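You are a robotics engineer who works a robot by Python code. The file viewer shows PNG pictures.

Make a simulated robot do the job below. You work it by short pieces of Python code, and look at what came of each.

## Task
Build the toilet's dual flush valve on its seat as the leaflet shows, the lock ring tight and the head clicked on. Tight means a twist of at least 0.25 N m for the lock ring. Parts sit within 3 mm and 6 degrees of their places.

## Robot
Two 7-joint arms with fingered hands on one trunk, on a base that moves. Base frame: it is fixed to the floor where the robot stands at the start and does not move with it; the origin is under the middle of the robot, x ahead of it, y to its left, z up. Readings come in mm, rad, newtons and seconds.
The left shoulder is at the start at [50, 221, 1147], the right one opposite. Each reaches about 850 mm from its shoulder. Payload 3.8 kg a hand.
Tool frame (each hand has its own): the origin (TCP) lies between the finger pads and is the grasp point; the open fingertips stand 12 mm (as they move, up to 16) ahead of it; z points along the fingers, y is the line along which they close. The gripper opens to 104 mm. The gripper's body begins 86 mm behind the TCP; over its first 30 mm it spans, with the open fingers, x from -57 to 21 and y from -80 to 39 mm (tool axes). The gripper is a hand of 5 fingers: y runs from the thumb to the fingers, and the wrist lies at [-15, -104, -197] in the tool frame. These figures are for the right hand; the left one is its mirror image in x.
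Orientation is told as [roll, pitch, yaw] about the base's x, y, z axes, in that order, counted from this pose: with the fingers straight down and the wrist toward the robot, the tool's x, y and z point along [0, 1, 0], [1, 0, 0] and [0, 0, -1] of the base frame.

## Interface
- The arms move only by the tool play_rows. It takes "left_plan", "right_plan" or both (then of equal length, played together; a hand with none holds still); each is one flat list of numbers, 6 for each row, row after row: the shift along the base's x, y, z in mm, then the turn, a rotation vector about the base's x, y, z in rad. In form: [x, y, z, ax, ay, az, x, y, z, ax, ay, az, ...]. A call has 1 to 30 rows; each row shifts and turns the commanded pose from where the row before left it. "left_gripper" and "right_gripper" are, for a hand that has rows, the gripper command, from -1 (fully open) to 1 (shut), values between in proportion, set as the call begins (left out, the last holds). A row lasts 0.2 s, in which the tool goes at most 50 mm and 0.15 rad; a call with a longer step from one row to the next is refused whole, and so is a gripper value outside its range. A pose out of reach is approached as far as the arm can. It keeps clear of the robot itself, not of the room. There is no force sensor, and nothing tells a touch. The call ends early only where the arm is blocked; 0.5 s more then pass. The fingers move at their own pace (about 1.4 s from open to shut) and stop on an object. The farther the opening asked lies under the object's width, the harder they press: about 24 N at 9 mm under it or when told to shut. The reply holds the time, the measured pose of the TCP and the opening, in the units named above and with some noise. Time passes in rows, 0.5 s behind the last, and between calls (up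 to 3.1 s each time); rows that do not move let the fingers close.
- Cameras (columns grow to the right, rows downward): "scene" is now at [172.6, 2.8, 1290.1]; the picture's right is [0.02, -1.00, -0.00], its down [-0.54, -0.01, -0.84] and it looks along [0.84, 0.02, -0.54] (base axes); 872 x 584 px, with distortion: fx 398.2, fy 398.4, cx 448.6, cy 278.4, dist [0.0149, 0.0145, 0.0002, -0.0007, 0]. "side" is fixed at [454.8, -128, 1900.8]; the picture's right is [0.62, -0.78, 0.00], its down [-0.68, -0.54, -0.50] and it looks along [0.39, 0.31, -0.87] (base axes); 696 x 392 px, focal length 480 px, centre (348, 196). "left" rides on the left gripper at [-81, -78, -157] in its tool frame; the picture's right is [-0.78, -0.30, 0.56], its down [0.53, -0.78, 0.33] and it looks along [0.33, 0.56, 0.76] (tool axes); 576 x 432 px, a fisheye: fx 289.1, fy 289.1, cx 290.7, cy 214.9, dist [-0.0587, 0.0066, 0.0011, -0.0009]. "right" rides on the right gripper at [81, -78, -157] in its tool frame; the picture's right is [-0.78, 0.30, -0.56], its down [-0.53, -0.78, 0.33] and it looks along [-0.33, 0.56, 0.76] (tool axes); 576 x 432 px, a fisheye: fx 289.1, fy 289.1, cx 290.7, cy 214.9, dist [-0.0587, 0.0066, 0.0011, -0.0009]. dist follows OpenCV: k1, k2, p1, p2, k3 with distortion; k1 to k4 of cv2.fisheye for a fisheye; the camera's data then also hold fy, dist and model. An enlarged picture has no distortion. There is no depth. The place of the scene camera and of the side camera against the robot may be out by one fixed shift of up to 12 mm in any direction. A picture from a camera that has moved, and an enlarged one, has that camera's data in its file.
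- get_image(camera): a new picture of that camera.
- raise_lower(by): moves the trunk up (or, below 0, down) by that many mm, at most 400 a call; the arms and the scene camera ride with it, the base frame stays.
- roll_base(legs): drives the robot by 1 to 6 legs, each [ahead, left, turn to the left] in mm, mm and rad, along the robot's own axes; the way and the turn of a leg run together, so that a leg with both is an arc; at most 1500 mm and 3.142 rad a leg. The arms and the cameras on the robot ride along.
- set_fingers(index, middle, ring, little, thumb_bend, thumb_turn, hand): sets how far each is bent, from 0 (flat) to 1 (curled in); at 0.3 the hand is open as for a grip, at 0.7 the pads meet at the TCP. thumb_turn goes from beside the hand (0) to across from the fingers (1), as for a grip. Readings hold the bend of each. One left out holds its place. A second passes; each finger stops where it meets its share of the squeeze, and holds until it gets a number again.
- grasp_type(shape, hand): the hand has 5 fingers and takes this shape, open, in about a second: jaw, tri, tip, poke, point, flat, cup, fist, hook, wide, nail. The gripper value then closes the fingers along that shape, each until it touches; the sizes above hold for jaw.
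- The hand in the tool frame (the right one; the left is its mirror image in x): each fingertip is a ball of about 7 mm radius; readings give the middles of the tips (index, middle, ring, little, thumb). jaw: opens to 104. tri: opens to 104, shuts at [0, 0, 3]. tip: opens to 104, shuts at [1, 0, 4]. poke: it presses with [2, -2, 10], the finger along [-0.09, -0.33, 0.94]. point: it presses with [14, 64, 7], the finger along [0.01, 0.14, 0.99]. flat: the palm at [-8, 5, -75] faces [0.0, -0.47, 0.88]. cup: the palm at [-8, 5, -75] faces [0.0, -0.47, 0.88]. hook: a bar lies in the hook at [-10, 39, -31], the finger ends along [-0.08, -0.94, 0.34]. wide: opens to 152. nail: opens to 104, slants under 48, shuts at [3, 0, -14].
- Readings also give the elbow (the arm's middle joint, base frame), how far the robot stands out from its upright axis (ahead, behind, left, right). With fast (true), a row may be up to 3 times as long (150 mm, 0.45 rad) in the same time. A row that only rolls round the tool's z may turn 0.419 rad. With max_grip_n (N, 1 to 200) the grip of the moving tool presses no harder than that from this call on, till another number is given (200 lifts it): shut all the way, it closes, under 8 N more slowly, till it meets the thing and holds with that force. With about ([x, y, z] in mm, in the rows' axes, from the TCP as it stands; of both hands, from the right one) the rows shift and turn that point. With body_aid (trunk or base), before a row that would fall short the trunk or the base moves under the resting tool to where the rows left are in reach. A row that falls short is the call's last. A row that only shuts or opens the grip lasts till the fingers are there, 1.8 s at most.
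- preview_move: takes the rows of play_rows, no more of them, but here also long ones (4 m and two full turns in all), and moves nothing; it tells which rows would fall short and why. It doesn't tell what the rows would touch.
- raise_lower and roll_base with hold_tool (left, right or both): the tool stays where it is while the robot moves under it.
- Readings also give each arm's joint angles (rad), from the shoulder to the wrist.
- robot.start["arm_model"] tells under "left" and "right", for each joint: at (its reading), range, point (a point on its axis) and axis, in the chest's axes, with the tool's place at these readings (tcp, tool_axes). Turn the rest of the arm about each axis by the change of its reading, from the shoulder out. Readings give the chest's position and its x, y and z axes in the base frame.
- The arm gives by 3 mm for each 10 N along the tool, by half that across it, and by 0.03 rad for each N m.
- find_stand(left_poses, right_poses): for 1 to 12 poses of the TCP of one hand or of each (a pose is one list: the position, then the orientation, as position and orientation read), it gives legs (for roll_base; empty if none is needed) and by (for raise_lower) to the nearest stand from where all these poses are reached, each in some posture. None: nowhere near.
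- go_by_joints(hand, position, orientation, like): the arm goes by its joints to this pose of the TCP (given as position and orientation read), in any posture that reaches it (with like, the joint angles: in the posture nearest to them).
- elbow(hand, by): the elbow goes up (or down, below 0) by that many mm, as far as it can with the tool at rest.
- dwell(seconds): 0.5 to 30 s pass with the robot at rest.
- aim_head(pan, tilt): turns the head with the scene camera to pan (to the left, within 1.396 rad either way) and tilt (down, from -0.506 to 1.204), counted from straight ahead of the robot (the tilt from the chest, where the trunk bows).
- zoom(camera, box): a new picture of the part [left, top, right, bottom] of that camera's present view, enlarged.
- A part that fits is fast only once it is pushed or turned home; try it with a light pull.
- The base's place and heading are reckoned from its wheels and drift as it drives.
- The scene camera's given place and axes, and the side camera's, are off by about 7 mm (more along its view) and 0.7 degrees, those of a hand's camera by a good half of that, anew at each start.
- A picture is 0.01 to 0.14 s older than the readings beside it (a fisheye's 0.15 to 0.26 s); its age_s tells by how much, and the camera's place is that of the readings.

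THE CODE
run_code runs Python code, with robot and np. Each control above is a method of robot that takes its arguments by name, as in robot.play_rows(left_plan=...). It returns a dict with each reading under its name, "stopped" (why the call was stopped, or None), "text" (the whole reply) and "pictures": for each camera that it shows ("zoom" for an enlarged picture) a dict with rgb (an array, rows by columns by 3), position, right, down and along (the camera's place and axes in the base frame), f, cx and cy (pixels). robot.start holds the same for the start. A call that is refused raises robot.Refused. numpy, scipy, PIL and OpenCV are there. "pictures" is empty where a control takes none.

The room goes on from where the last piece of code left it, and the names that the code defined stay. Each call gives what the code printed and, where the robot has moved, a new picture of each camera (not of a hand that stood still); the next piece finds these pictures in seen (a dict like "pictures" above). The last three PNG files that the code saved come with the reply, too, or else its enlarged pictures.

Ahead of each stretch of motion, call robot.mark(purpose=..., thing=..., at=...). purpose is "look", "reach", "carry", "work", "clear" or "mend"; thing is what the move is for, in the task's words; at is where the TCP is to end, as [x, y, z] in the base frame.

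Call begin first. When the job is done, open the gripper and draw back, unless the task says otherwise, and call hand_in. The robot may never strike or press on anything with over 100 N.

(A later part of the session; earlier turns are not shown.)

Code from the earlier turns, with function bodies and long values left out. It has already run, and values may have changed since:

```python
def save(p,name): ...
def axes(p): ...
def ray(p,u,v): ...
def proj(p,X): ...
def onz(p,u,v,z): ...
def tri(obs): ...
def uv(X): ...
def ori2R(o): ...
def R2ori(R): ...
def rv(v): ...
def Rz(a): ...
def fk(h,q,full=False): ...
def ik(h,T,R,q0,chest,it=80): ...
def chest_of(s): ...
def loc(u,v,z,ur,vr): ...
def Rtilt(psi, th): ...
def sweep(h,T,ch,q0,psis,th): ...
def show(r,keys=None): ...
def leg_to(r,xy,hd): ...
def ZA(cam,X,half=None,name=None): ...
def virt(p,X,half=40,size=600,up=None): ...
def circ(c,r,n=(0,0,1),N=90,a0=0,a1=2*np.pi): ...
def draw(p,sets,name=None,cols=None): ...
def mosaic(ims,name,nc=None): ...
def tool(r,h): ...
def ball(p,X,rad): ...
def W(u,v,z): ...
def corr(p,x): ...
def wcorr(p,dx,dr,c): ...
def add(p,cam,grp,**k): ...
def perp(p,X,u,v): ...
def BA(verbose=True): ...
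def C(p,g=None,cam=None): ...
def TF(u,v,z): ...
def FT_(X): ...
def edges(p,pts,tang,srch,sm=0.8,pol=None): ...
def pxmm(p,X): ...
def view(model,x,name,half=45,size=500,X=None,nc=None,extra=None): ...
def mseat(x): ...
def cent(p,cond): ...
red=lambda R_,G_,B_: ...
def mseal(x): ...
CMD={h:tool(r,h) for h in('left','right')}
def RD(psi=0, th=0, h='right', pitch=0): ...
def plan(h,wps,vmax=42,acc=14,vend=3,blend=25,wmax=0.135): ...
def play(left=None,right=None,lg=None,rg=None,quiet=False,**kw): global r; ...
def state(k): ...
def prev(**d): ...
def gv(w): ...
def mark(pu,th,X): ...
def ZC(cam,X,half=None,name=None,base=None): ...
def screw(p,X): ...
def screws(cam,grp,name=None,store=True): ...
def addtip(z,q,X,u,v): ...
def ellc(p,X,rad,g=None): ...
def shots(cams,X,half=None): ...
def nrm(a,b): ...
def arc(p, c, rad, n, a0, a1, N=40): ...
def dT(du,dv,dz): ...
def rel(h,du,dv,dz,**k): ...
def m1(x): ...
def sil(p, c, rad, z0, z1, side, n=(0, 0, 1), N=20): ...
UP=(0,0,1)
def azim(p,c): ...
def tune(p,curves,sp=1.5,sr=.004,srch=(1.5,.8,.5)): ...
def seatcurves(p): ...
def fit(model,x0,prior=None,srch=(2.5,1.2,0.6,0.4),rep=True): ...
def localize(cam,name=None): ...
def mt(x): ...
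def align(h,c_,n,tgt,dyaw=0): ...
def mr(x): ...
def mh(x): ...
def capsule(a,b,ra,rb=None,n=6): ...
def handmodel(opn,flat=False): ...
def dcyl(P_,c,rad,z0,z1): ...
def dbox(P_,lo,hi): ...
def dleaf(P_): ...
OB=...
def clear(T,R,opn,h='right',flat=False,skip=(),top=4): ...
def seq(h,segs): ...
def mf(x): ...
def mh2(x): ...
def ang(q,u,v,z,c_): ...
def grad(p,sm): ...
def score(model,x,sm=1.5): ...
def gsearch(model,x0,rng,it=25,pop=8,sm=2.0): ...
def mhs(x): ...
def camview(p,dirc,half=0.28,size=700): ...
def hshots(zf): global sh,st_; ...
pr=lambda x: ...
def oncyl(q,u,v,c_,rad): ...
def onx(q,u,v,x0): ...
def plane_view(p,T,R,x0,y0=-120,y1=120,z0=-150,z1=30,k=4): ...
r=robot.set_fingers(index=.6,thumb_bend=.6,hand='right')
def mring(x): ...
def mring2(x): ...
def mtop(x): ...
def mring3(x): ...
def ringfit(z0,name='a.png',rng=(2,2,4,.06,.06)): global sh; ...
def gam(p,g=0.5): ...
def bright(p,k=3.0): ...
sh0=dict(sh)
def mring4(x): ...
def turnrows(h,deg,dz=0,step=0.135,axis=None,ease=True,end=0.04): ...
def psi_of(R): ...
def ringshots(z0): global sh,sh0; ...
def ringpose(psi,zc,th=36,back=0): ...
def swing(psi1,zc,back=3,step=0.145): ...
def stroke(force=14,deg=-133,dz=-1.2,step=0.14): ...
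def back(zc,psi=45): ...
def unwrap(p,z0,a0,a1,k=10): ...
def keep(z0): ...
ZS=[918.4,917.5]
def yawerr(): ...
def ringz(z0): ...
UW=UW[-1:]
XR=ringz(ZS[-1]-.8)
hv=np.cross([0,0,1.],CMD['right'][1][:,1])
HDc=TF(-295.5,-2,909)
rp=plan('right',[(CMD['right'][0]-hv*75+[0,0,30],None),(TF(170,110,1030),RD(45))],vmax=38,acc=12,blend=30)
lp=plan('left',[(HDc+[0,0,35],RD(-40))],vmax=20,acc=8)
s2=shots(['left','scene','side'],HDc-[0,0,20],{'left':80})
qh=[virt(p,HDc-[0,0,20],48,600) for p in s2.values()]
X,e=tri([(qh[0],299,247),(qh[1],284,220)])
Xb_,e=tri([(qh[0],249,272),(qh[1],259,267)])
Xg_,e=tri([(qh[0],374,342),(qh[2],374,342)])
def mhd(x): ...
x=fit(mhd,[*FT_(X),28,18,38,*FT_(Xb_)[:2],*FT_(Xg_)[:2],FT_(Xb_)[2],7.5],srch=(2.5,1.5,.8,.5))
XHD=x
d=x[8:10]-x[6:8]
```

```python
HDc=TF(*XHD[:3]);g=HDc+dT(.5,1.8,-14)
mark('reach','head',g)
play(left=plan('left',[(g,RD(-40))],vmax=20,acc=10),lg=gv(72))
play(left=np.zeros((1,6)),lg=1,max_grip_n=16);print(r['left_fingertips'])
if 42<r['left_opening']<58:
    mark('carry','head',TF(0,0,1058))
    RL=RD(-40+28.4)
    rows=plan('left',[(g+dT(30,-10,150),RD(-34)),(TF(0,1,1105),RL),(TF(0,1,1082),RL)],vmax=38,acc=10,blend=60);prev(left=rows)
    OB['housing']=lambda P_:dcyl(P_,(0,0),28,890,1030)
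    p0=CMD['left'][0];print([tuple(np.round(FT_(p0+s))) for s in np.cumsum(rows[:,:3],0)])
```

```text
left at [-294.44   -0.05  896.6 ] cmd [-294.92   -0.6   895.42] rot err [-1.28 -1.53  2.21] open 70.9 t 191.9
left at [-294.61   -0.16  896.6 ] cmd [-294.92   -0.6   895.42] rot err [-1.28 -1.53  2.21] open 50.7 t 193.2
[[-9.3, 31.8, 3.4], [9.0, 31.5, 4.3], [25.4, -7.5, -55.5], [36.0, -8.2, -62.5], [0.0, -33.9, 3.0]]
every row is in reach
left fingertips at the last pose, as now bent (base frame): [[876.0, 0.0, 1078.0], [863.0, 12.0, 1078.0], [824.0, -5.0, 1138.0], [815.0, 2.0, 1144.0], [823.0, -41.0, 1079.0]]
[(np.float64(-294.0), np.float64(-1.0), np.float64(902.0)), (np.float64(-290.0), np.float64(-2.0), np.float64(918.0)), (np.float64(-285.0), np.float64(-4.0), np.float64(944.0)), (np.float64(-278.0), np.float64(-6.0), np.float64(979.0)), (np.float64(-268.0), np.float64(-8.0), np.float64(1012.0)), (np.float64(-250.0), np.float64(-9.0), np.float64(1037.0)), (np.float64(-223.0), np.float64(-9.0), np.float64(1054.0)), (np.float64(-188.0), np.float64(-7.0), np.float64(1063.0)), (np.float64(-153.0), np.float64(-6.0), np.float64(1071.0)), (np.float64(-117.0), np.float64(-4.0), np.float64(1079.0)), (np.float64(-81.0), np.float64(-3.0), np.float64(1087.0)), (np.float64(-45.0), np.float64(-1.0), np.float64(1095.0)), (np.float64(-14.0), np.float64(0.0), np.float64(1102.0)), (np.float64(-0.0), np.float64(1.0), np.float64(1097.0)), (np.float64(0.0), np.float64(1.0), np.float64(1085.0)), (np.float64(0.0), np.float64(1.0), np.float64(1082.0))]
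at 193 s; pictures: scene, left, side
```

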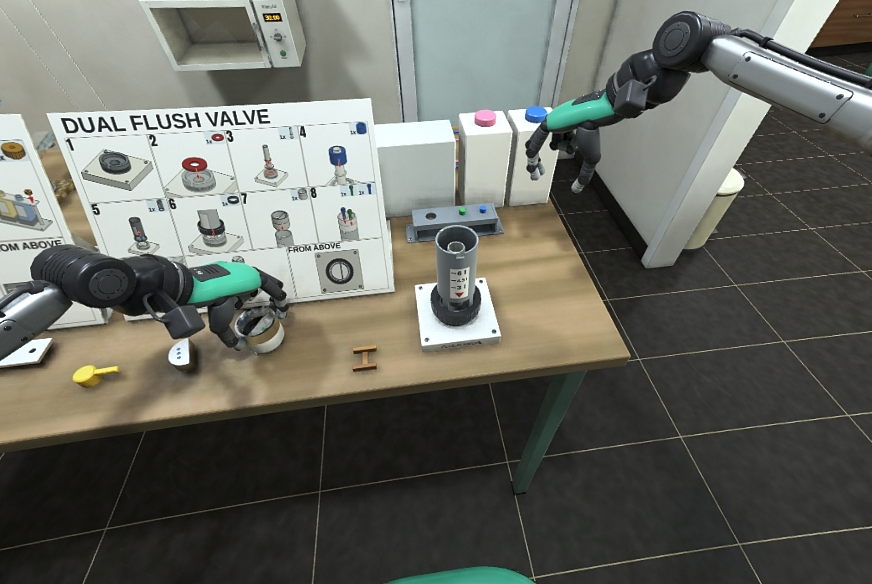

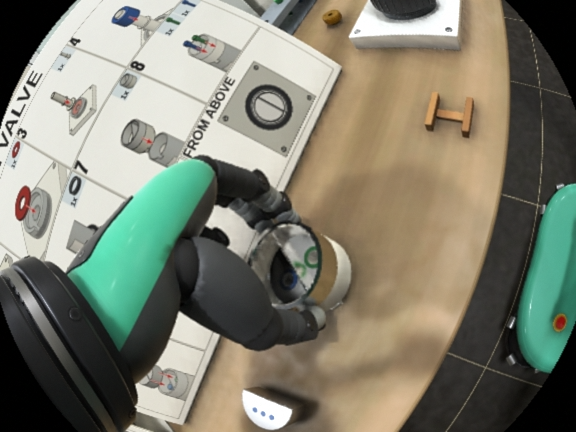

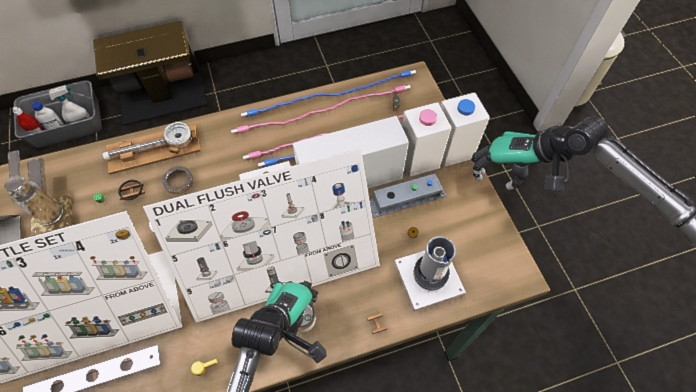

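```python
s3=shots(['scene','side','right'],TF(0,0,1025),{'right':56})
def mtop(x):
    o=[];t_=TF(*x[:3])
    for k,p in s3.items(): o+=[(p,arc(p,t_,27.93,UP,-70,250,80))]
    return o
XT=fit(mtop,[0,0,1029.7],srch=(1.2,.7,.4));print(XT)
qn=virt(s3['scene'],TF(0,-28,1028),14,600);mosaic([qn['rgb'],draw(virt(s3['right'],TF(0,0,1028),35,600),[circ(TF(*XT),27.93)])],'b.png')
play(left=rows)
X=TF(0,0,1050);sh=shots(['left','right','scene','side'],X,{'left':80,'right':60})
mosaic([virt(p,X,55,600)['rgb'] for p in sh.values()],'a.png',2)
```

```text
FL [-0.09 -0.19] FR [-0.07 -0.21] BL [-0.16  0.07] BR [-0.06 -0.03] 
scene loc 4 [-0.25 -0.4   0.62] [-0.57  0.51 -0.3 ] cost 0.5
FL [-0.17 -0.3 ] FR [-0.19 -0.29] BL [-0.1 -0.1] 
side loc 3 [ 0.03 -0.11  0.06] [ 0.11  0.02 -0.08] cost 1.1
FL [-0.17 -2.3 ] FR [ 0.36 -1.88] BL [ 0.43 -2.29] BR [ 0.4  -1.99] 
right loc 4 [ 0.19 -0.71  0.23] [-0.2   4.73 -0.04] cost 4.7
fit med [(0.08, 61), (0.12, 55), (0.05, 66)]
[   0.18   -1.21 1030.73]
left at [  -0.59   -0.35 1082.6 ] cmd [   0.    1. 1082.] rot err [ 1.59  2.73 -5.46] open 47.0 t 197.0
FL [-0.6  -0.63] FR [-0.51 -0.63] BR [-0.52 -0.79] 
left loc 3 [ 0.01 -0.24  0.04] [ 1.33 -0.27 -1.15] cost 0.4
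FL [ 0.86 -1.62] FR [ 1.29 -1.3 ] BL [ 1.42 -1.55] BR [ 1.41 -1.21] 
right loc 4 [-0.65 -1.04  0.46] [1.02 3.82 0.64] cost 4.4
FL [-0.12 -0.14] FR [-0.07 -0.13] BL [-0.15  0.12] BR [-0.11  0.04] 
scene loc 4 [-0.22 -0.38  0.54] [-0.61  0.5  -0.17] cost 0.5
FR [-0.19 -0.27] BL [-0.04 -0.1 ] 
side loc 2 [ 0.02 -0.08  0.02] [ 0.08  0.   -0.09] cost 0.8
at 197 s; pictures: scene, left, side, b.png, a.png
```

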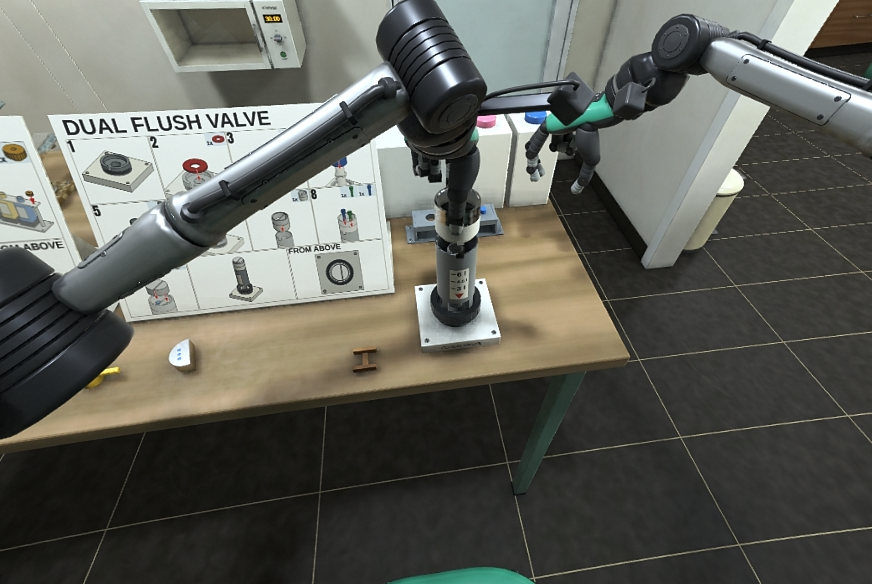

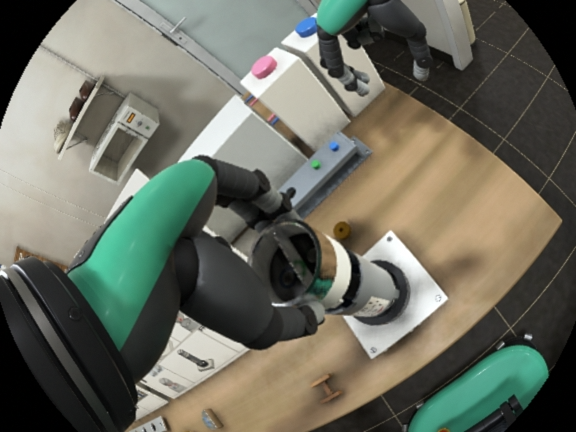

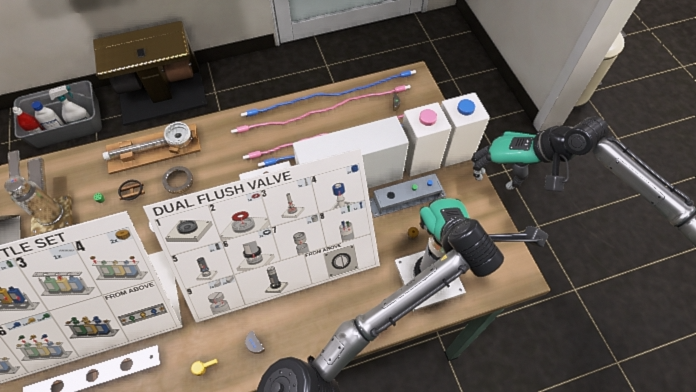

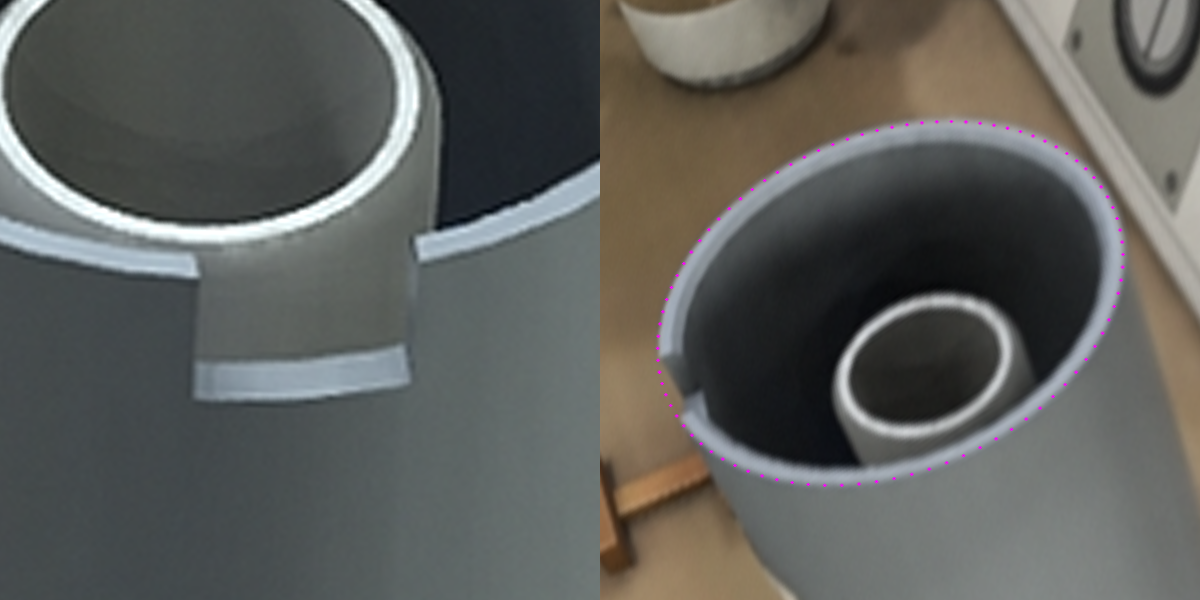

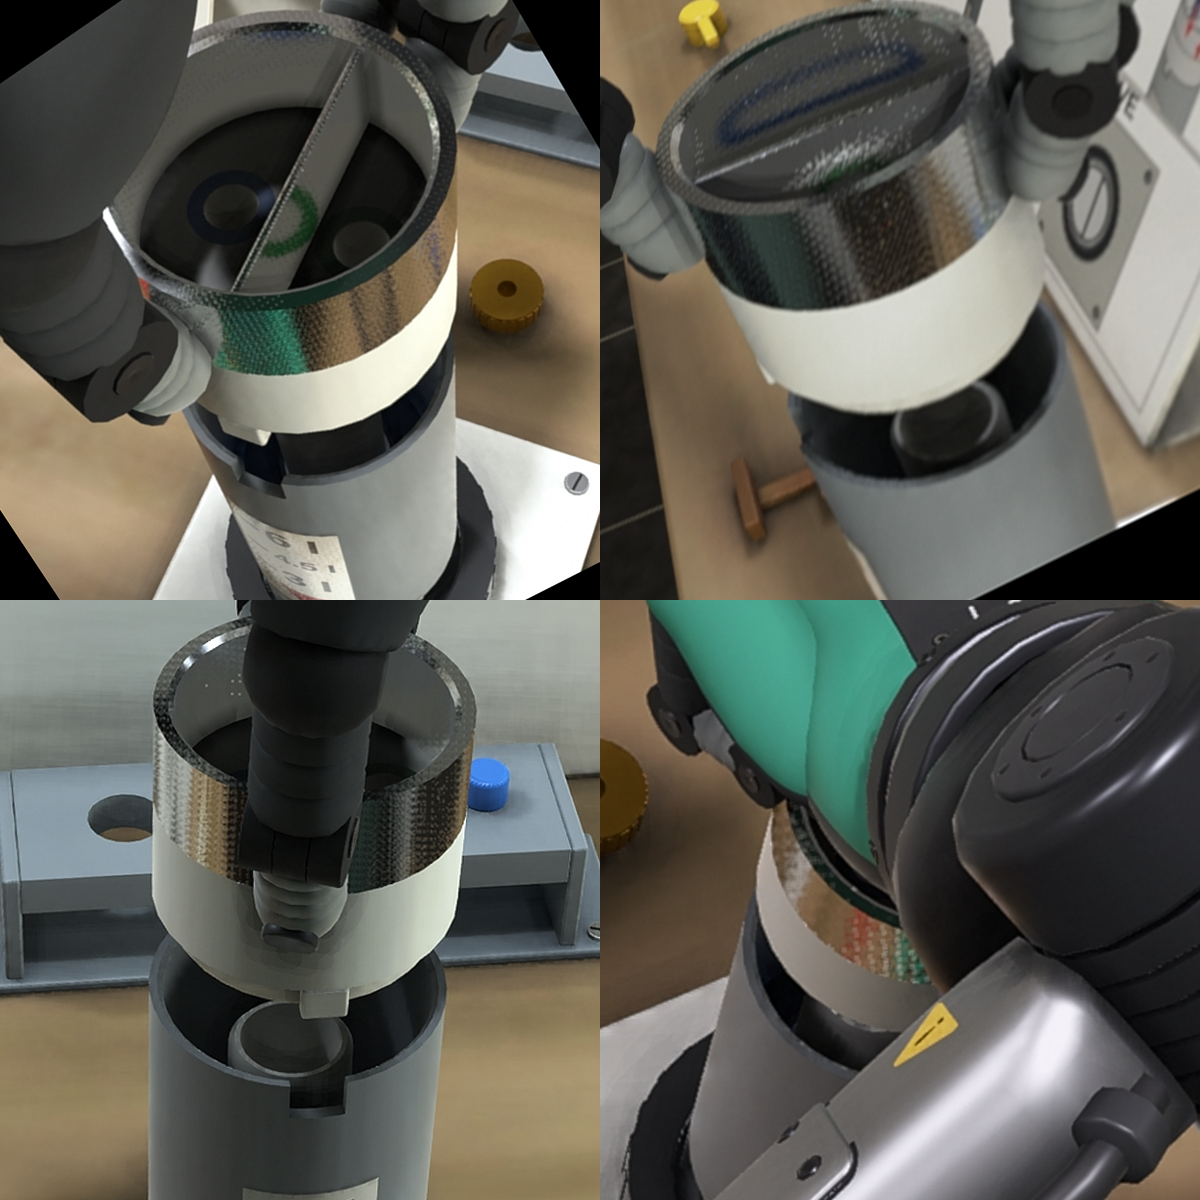

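```python
sh.pop('side',None)
def tune2(p,curves,srch=(1.5,.8,.5)):
    x=fit(lambda x:[(q,c_) for q in [corr(p,np.r_[0,0,x[2],x[0]*.001,x[1]*.001,0])] for c_ in curves(p)],np.zeros(3),prior=lambda x:[x[0]/4,x[1]/4,x[2]/.7],srch=srch,rep=False)
    print('  tune',x);return corr(p,np.r_[0,0,x[2],x[0]*.001,x[1]*.001,0])
HT=TF(*XT)
def houscurves(p):
    a_=azim(p,HT);lo=-20 if p['cam']=='left' else -80
    o=[arc(p,HT,27.93,UP,a_+lo,a_+80,60)] if p['cam']!='scene' else [arc(p,HT,27.93,UP,a_-90,-104,40),arc(p,HT,27.93,UP,-76,a_+90,40)]
    return o+[sil(p,HT,27.93,-30,-4,s_) for s_ in ((1,-1) if p['cam']!='left' else (1,))]
for k in sh: sh[k]=tune2(sh[k],houscurves)
def mhd2(x):
    o=[];c_=TF(*x[:3]);n=nrm(*x[3:5]);n/=np.linalg.norm(n)
    for k,p in sh.items():
        a_=azim(p,c_)
        if k=='left': o+=[(p,arc(p,c_-20*n,27.92,n,a_-25,a_+75,40)),(p,arc(p,c_-42*n,27.92,n,a_-20,a_+70,40)),(p,arc(p,c_,27.92,n,a_+90,a_+170,30)),(p,sil(p,c_,27.92,-40,-22,1,n,10))]
        if k=='right': o+=[(p,arc(p,c_-20*n,27.92,n,a_-75,a_+70,50)),(p,arc(p,c_-42*n,27.92,n,a_-65,a_+70,40)),(p,arc(p,c_,27.92,n,a_-70,a_+70,30))]+[(p,sil(p,c_,27.92,-40,-24,s_,n,10)) for s_ in(1,-1)]
        if k=='scene': o+=[(p,arc(p,c_-20*n,27.92,n,a_-80,a_-28,25)),(p,arc(p,c_-20*n,27.92,n,a_+25,a_+80,25)),(p,arc(p,c_-42*n,27.92,n,a_+25,a_+80,25)),(p,arc(p,c_,27.92,n,a_-140,a_-90,25)),(p,arc(p,c_,27.92,n,a_+90,a_+130,25))]+[(p,sil(p,c_,27.92,-40,-4,s_,n,20)) for s_ in(1,-1)]
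    return o
x=gsearch(mhd2,[0,-1,1094,0,0],[4,4,5,.08,.08],it=40,pop=10);x=fit(mhd2,x,srch=(.8,.6,.4));print(x,x[3:5]*1000);XD=x
view(mhd2,x,'a.png',half=55,size=660,X=TF(0,0,1055),extra=[circ(HT,27.93)])
qk=virt(sh['scene'],TF(0,-28,1038),18,600);save(qk,'b.png')
```

```text
tune [-1.9   1.52 -0.1 ]
  tune [-3.36 -0.87 -0.23]
  tune [-0.04  0.23  0.11]
gs 4.86 [   0.59   -0.38 1095.27   -0.01   -0.  ]
fit med [(0.07, 28), (0.09, 28), (0.06, 23), (0.03, 9), (0.05, 29), (0.09, 16), (0.04, 21), (0.2, 4), (0.25, 3), (0.06, 18), (0.13, 17), (0.05, 19), (0.3, 11), (0.1, 23), (0.12, 13), (0.16, 9)]
[   0.69   -0.46 1095.59    0.      0.  ] [1.52 0.79]
at 197 s; pictures: a.png, b.png
```

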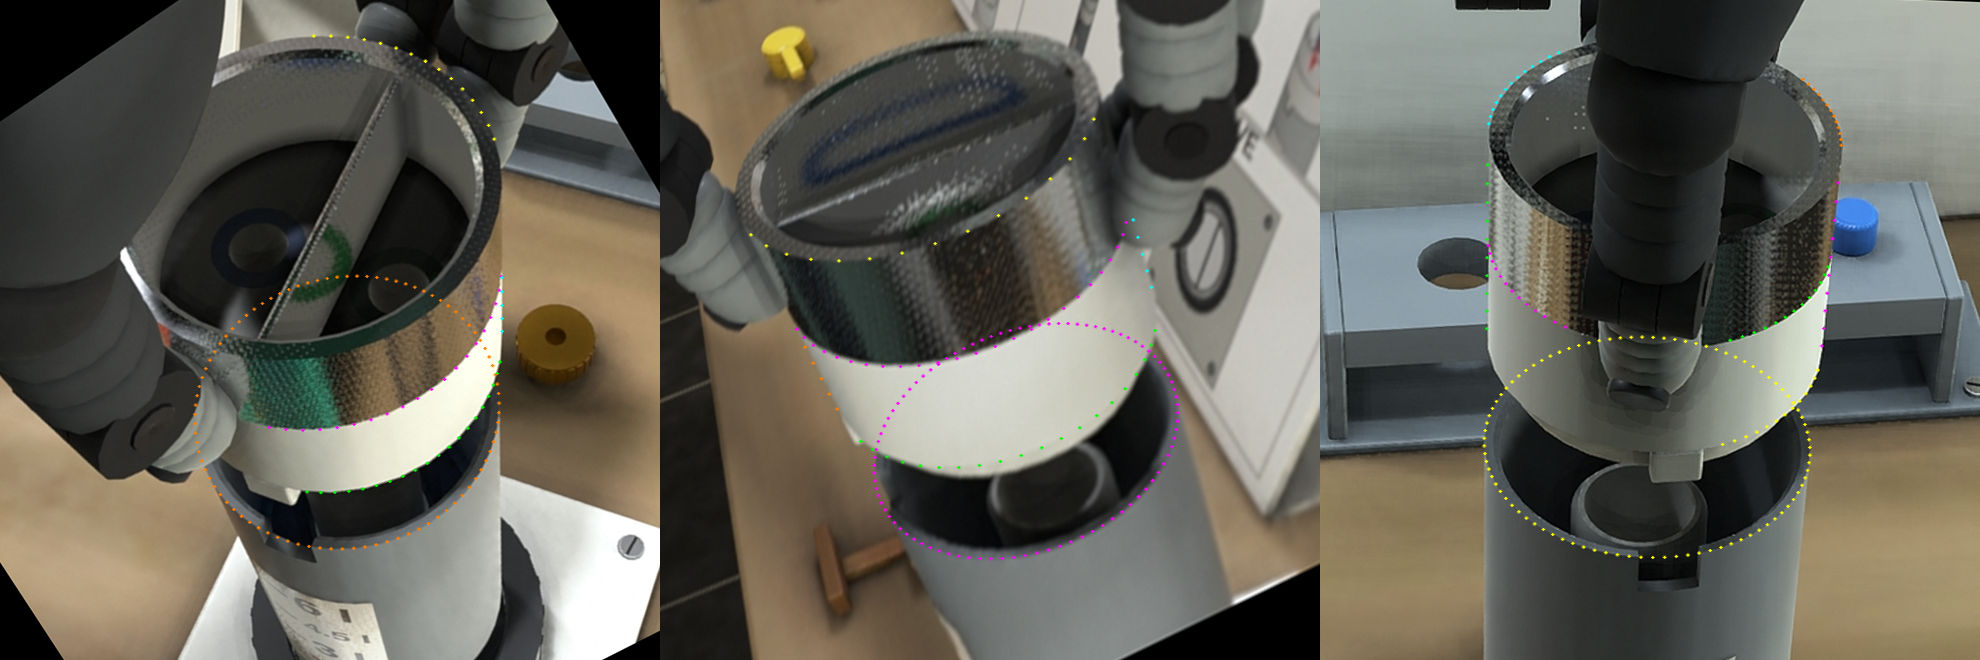

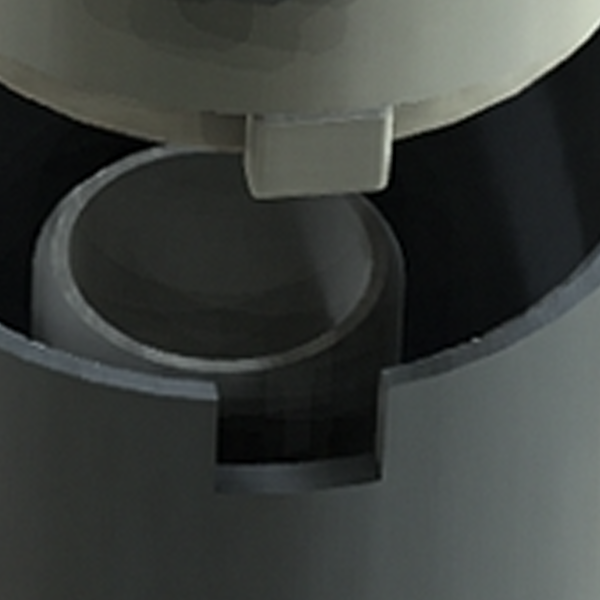

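```python
ka=[oncyl(qk,u,v,TF(*XD[:3]),28.2) for u,v in[(245,140),(394,130)]];na=[oncyl(qk,u,v,HT,27.93) for u,v in[(218,398),(383,383)]]
print(ka,na);dy=np.mean([a_[1] for a_ in na])-np.mean([a_[1] for a_ in ka]);print(dy);NOTCH=np.mean([a_[1] for a_ in na])
T1,R1=align('left',TF(*XD[:3]),nrm(*XD[3:5]),TF(XT[0],XT[1],1088),np.radians(dy))
play(left=seq('left',[([(T1,R1)],dict(vmax=5,acc=4,wmax=.02,vend=2)),([(T1+[0,0,-13],R1)],dict(vmax=3.5,acc=5,vend=2))]))
def headlook(z0):
    global sh
    X=TF(0,0,1045);sh=shots(['left','right','scene'],X,{'left':80,'right':60})
    mosaic([virt(p,X,45,660)['rgb'] for p in sh.values()],'a.png',3)
headlook(1074)
```

```text
[(array([  -3.85,  -28.29, 1051.7 ]), np.float64(-99.25774988390668)), (array([   5.01,  -28.33, 1051.74]), np.float64(-81.18995276071132))] [(array([  -4.83,  -28.69, 1030.89]), np.float64(-100.33718665368067)), (array([   5.26,  -28.68, 1031.17]), np.float64(-79.53856324357012))]
0.28597637368361006
left at [   0.44    0.07 1064.  ] cmd [  -0.49    0.25 1061.41] rot err [ 0.58  3.28 -0.45] open 46.8 t 198.9
FL [0.37 1.  ] FR [0.33 1.06] BR [0.37 0.85] 
left loc 3 [-0.    0.66 -0.7 ] [-0.51  0.17 -0.19] cost 0.7
FL [ 0.62 -1.86] FR [ 1.04 -1.41] BL [ 1.2  -1.74] BR [ 1.18 -1.38] 
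right loc 4 [-0.45 -0.85  0.37] [0.83 4.07 0.9 ] cost 4.9
FL [-0.01 -0.24] FR [-0.02 -0.17] BL [-0.08  0.06] BR [-0.02  0.  ] 
scene loc 4 [-0.25 -0.54  0.51] [-0.79  0.44  0.02] cost 0.7
at 199 s; pictures: scene, left, side, a.png
```

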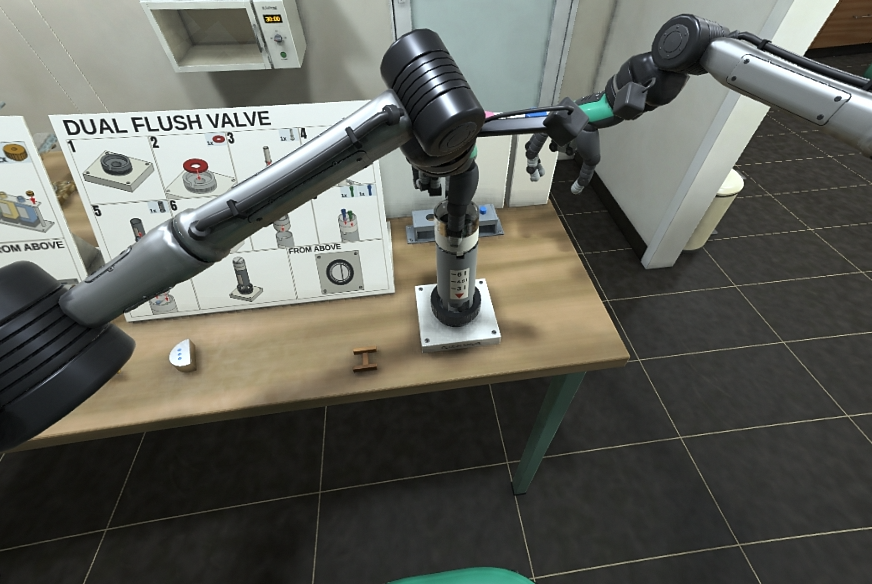

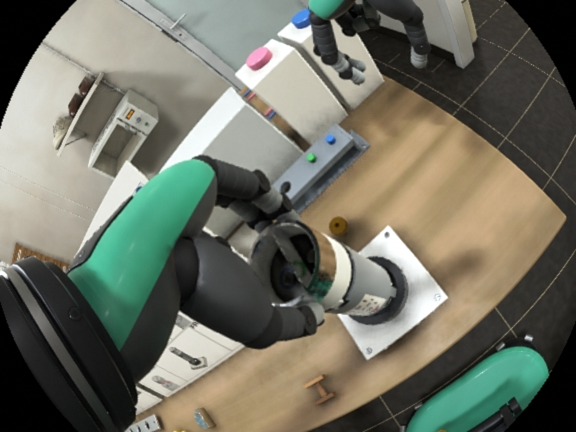

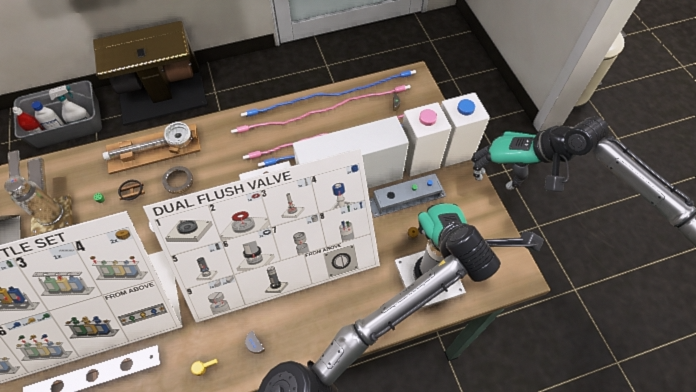

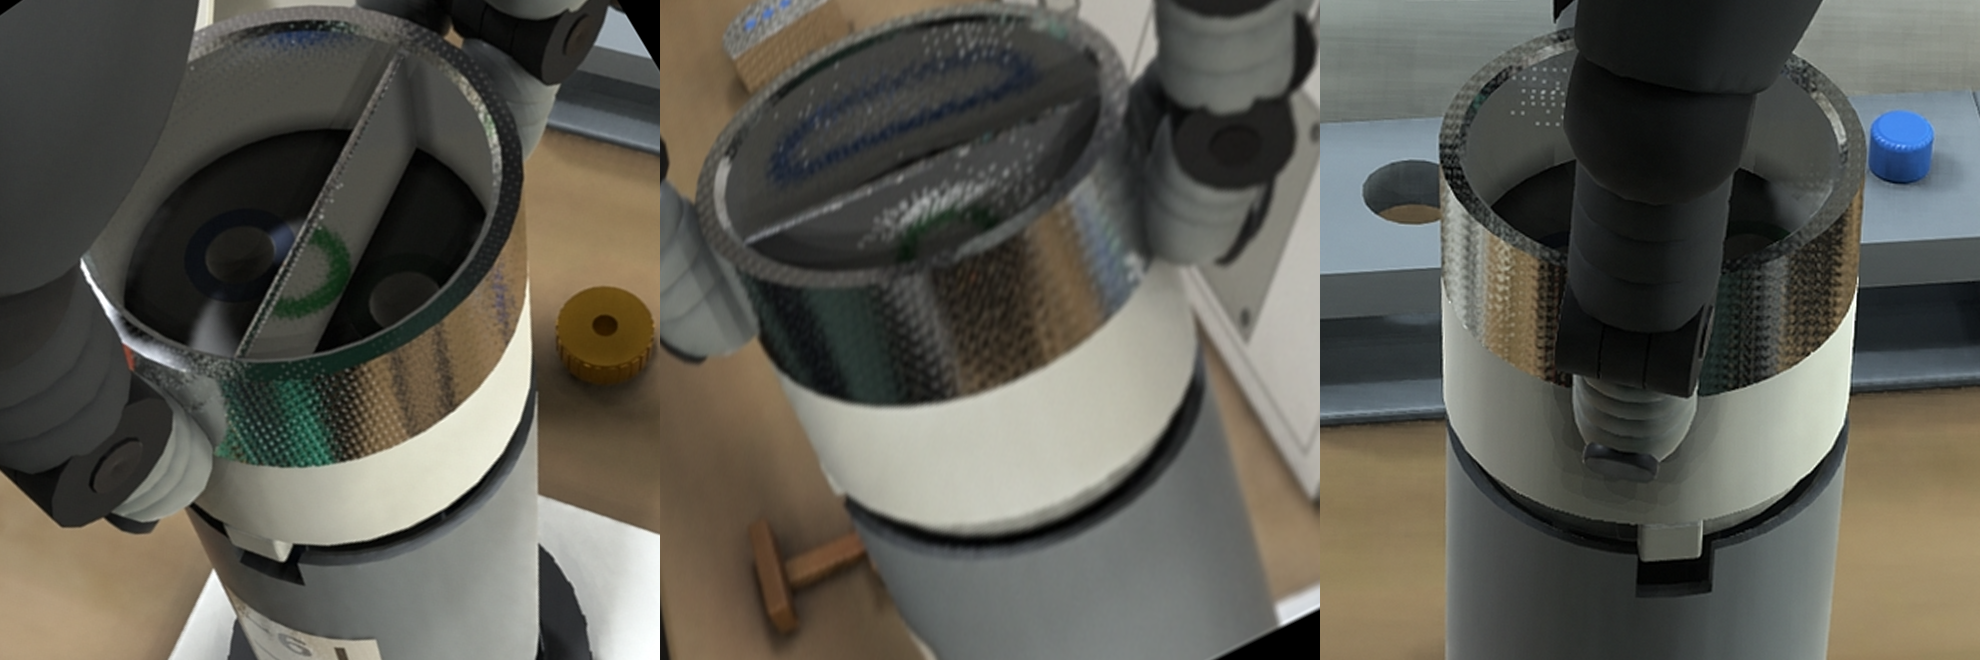

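```python
def headfit(z0):
    for k in sh: sh[k]=tune2(sh[k],houscurves)
    x=gsearch(mhd2,[0,-1,z0,0,0],[2,2,4,.05,.05],it=30,pop=10);x=fit(mhd2,x,srch=(.8,.6,.4),rep=False);print('head',x,x[3:5]*1000);return x
XD=headfit(1077)
qk=virt(gam(sh['scene'],.6),TF(0,-29,1030),12,700);ql=virt(gam(sh['left'],.6),TF(0,-29,1030),12,700);mosaic([qk['rgb'],ql['rgb']],'b.png')
```

```text
tune [-2.28  2.5  -0.1 ]
  tune [-4.21 -0.62 -0.28]
  tune [-0.01  0.37 -0.05]
gs 4.84 [  -1.09   -0.74 1078.26   -0.03    0.02]
head [  -0.99   -1.09 1078.37   -0.02    0.  ] [-19.61   1.35]
at 199 s; pictures: b.png
```

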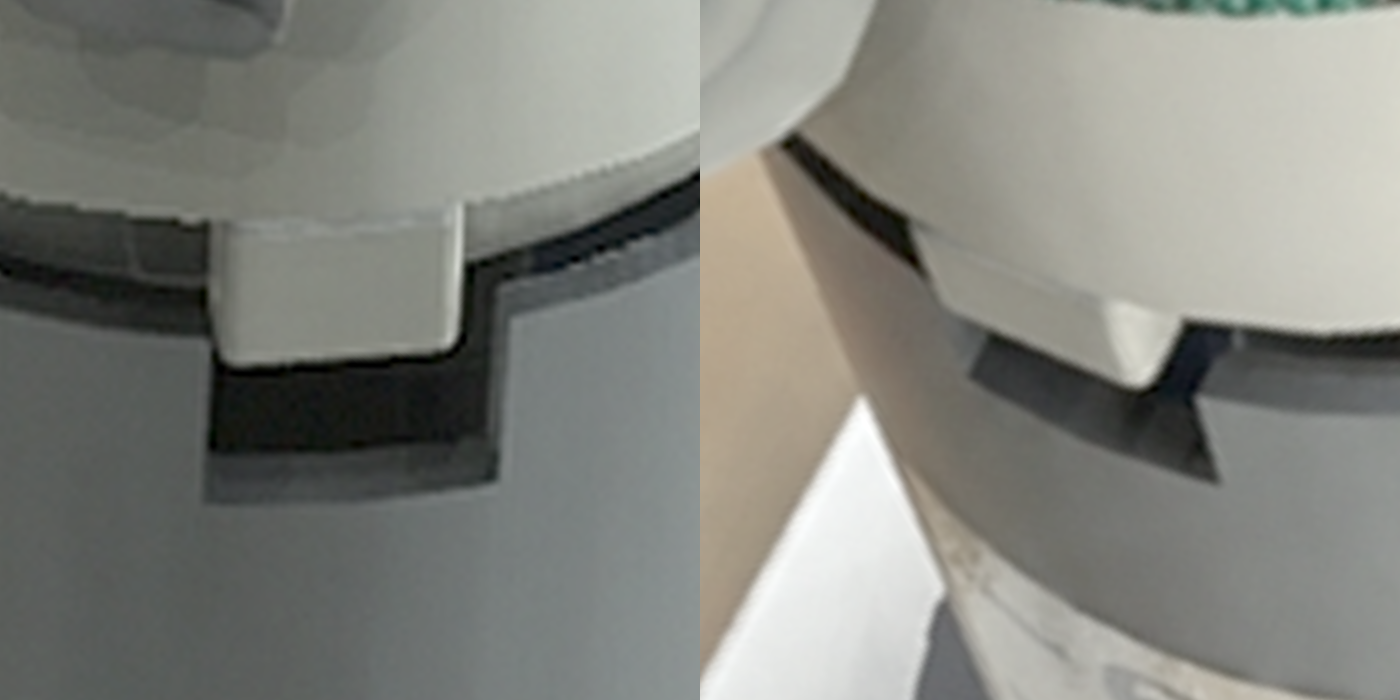

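```python
import inspect
headlook(1078)
x=headfit(1078)
Xk=TF(0,-24,1031)
ims=[virt(p,Xk,14,660)['rgb'] for p in sh.values()]
mosaic(ims,'b.png',3)
print(list(sh))
```

```text
FL [0.36 1.  ] FR [0.35 1.05] BR [0.37 0.85] 
left loc 3 [-0.    0.68 -0.68] [-0.49  0.18 -0.2 ] cost 0.7
FL [ 0.61 -1.85] FR [ 1.05 -1.42] BL [ 1.21 -1.74] BR [ 1.18 -1.38] 
right loc 4 [-0.45 -0.87  0.36] [0.81 4.06 0.86] cost 5.0
FL [ 0.   -0.24] FR [-0.02 -0.18] BL [-0.07  0.07] BR [-0.03  0.  ] 
scene loc 4 [-0.27 -0.54  0.49] [-0.8   0.47  0.01] cost 0.7
  tune [-2.25  2.54 -0.08]
  tune [-4.32 -0.54 -0.33]
  tune [-0.02  0.37 -0.04]
gs 4.84 [  -1.11   -0.66 1078.33   -0.02    0.02]
head [  -1.03   -1.23 1078.52   -0.02   -0.  ] [-20.49  -1.46]
['left', 'right', 'scene']
at 199 s; pictures: a.png, b.png
```

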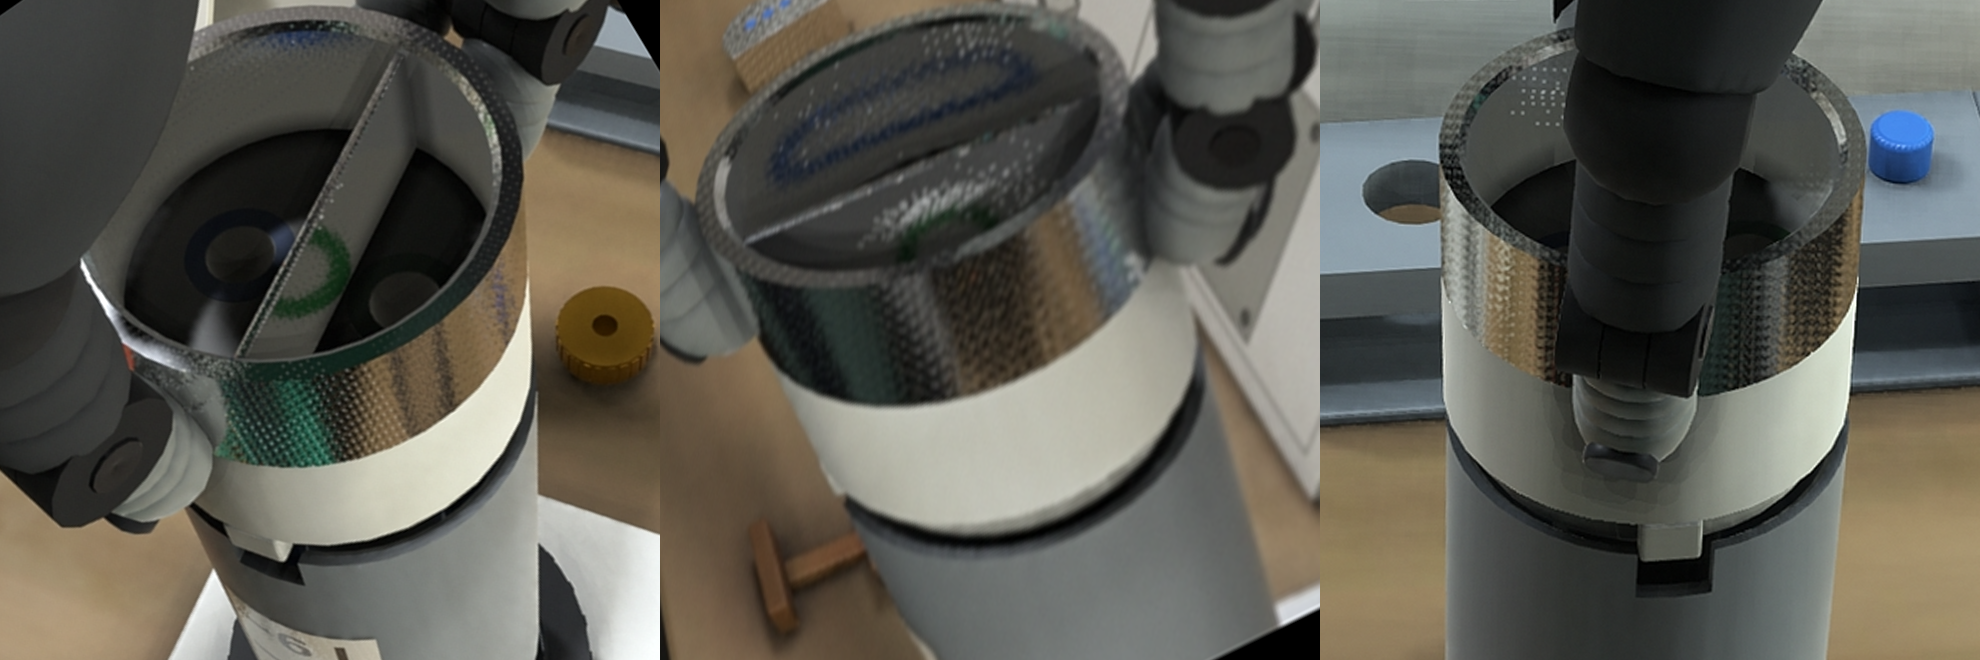

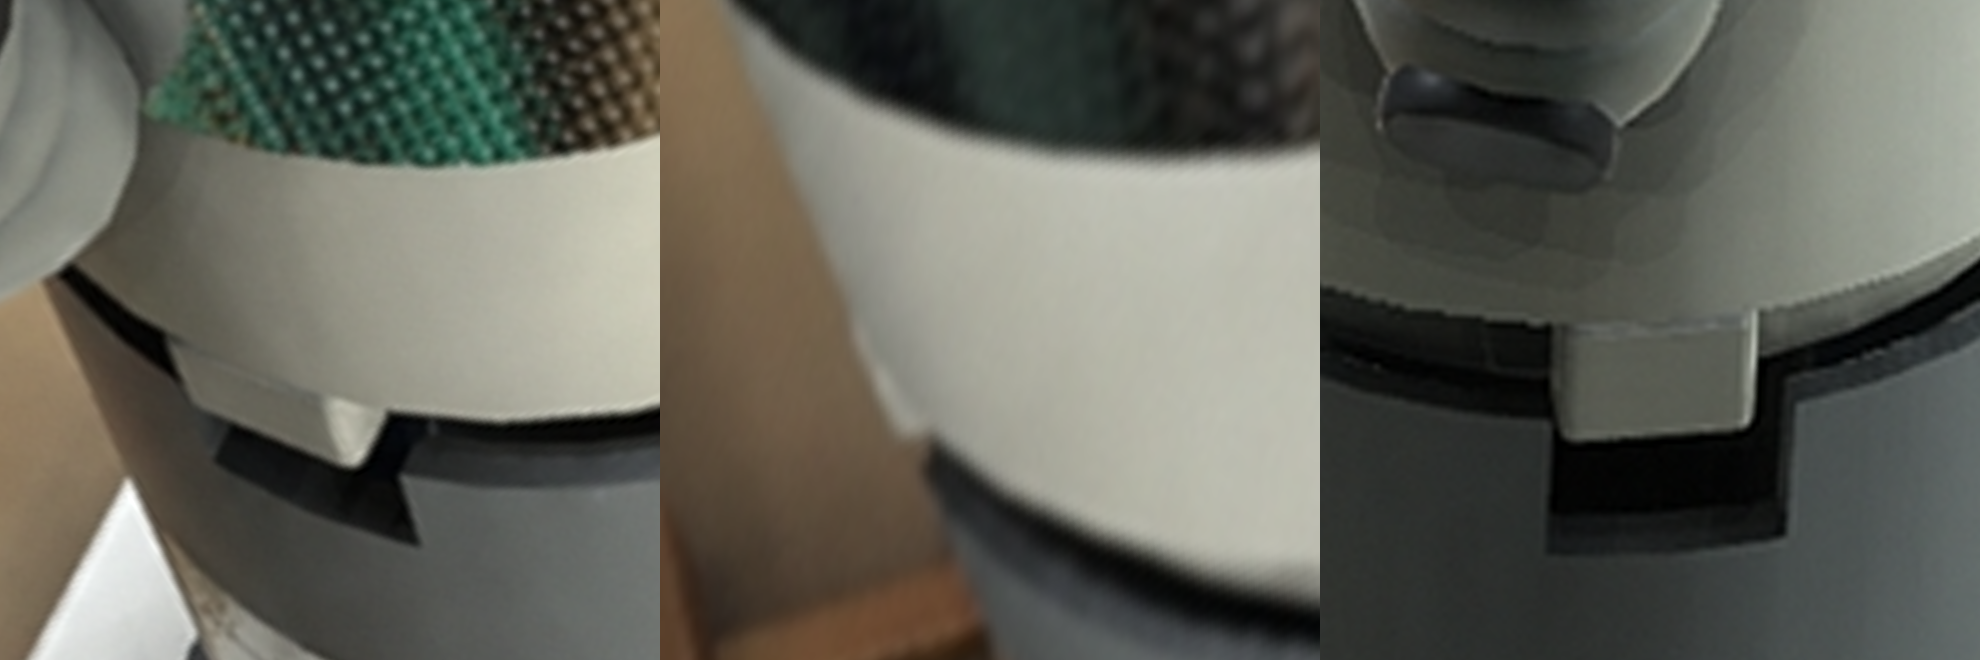

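```python
c_=TF(*x[:3]);n_=dT(x[3],x[4],1)
P1,R1=align('left',c_,n_,TF(0.2,-1.2,x[2]+0.8),np.radians(1.5))
P2=P1+dT(0,0,-9)
print(FT_(P1),FT_(P2))
mark('work','head',P2)
rows=seq('left',[([(P1,R1)],dict(vmax=2,acc=1.5,vend=1,wmax=.02)),([(P2,None)],dict(vmax=2.5,acc=1.5,vend=1.5))])
print(len(rows))
play(left=np.r_[rows,np.zeros((1,6))],max_grip_n=22)
headlook(1074);x=headfit(1074)
mosaic([virt(p,Xk,14,660)['rgb'] for p in sh.values()],'b.png',3)
```

```text
[   0.35    0.26 1062.2 ] [   0.35    0.26 1053.2 ]
8
left at [   1.     -0.05 1060.9 ] cmd [   0.35    0.26 1053.2 ] rot err [ 0.12 -1.51 -1.66] open 45.2 t 200.8
FL [-0.55 -0.77] FR [-0.74 -0.59] BR [-0.86 -0.88] 
left loc 3 [-0.1  -0.67 -0.47] [1.72 0.23 0.29] cost 0.5
FL [ 0.07 -2.14] FR [ 0.68 -1.8 ] BL [ 0.7  -1.94] BR [ 0.81 -1.71] 
right loc 4 [-0.32 -0.86  0.67] [ 0.55  4.34 -0.15] cost 4.4
FL [ 0.02 -0.27] FR [-0.05 -0.14] BL [-0.12  0.09] BR [-0.08  0.02] 
scene loc 4 [-0.35 -0.61  0.42] [-0.9   0.65  0.18] cost 1.1
  tune [-1.71  2.52 -0.12]
  tune [-1.81  0.7   0.04]
  tune [-0.08  0.29 -0.01]
gs 4.76 [  -0.34    0.92 1074.76   -0.01    0.04]
head [  -0.44    1.25 1074.67   -0.02    0.05] [-20.06  49.6 ]
at 201 s; pictures: scene, left, side, a.png, b.png
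```

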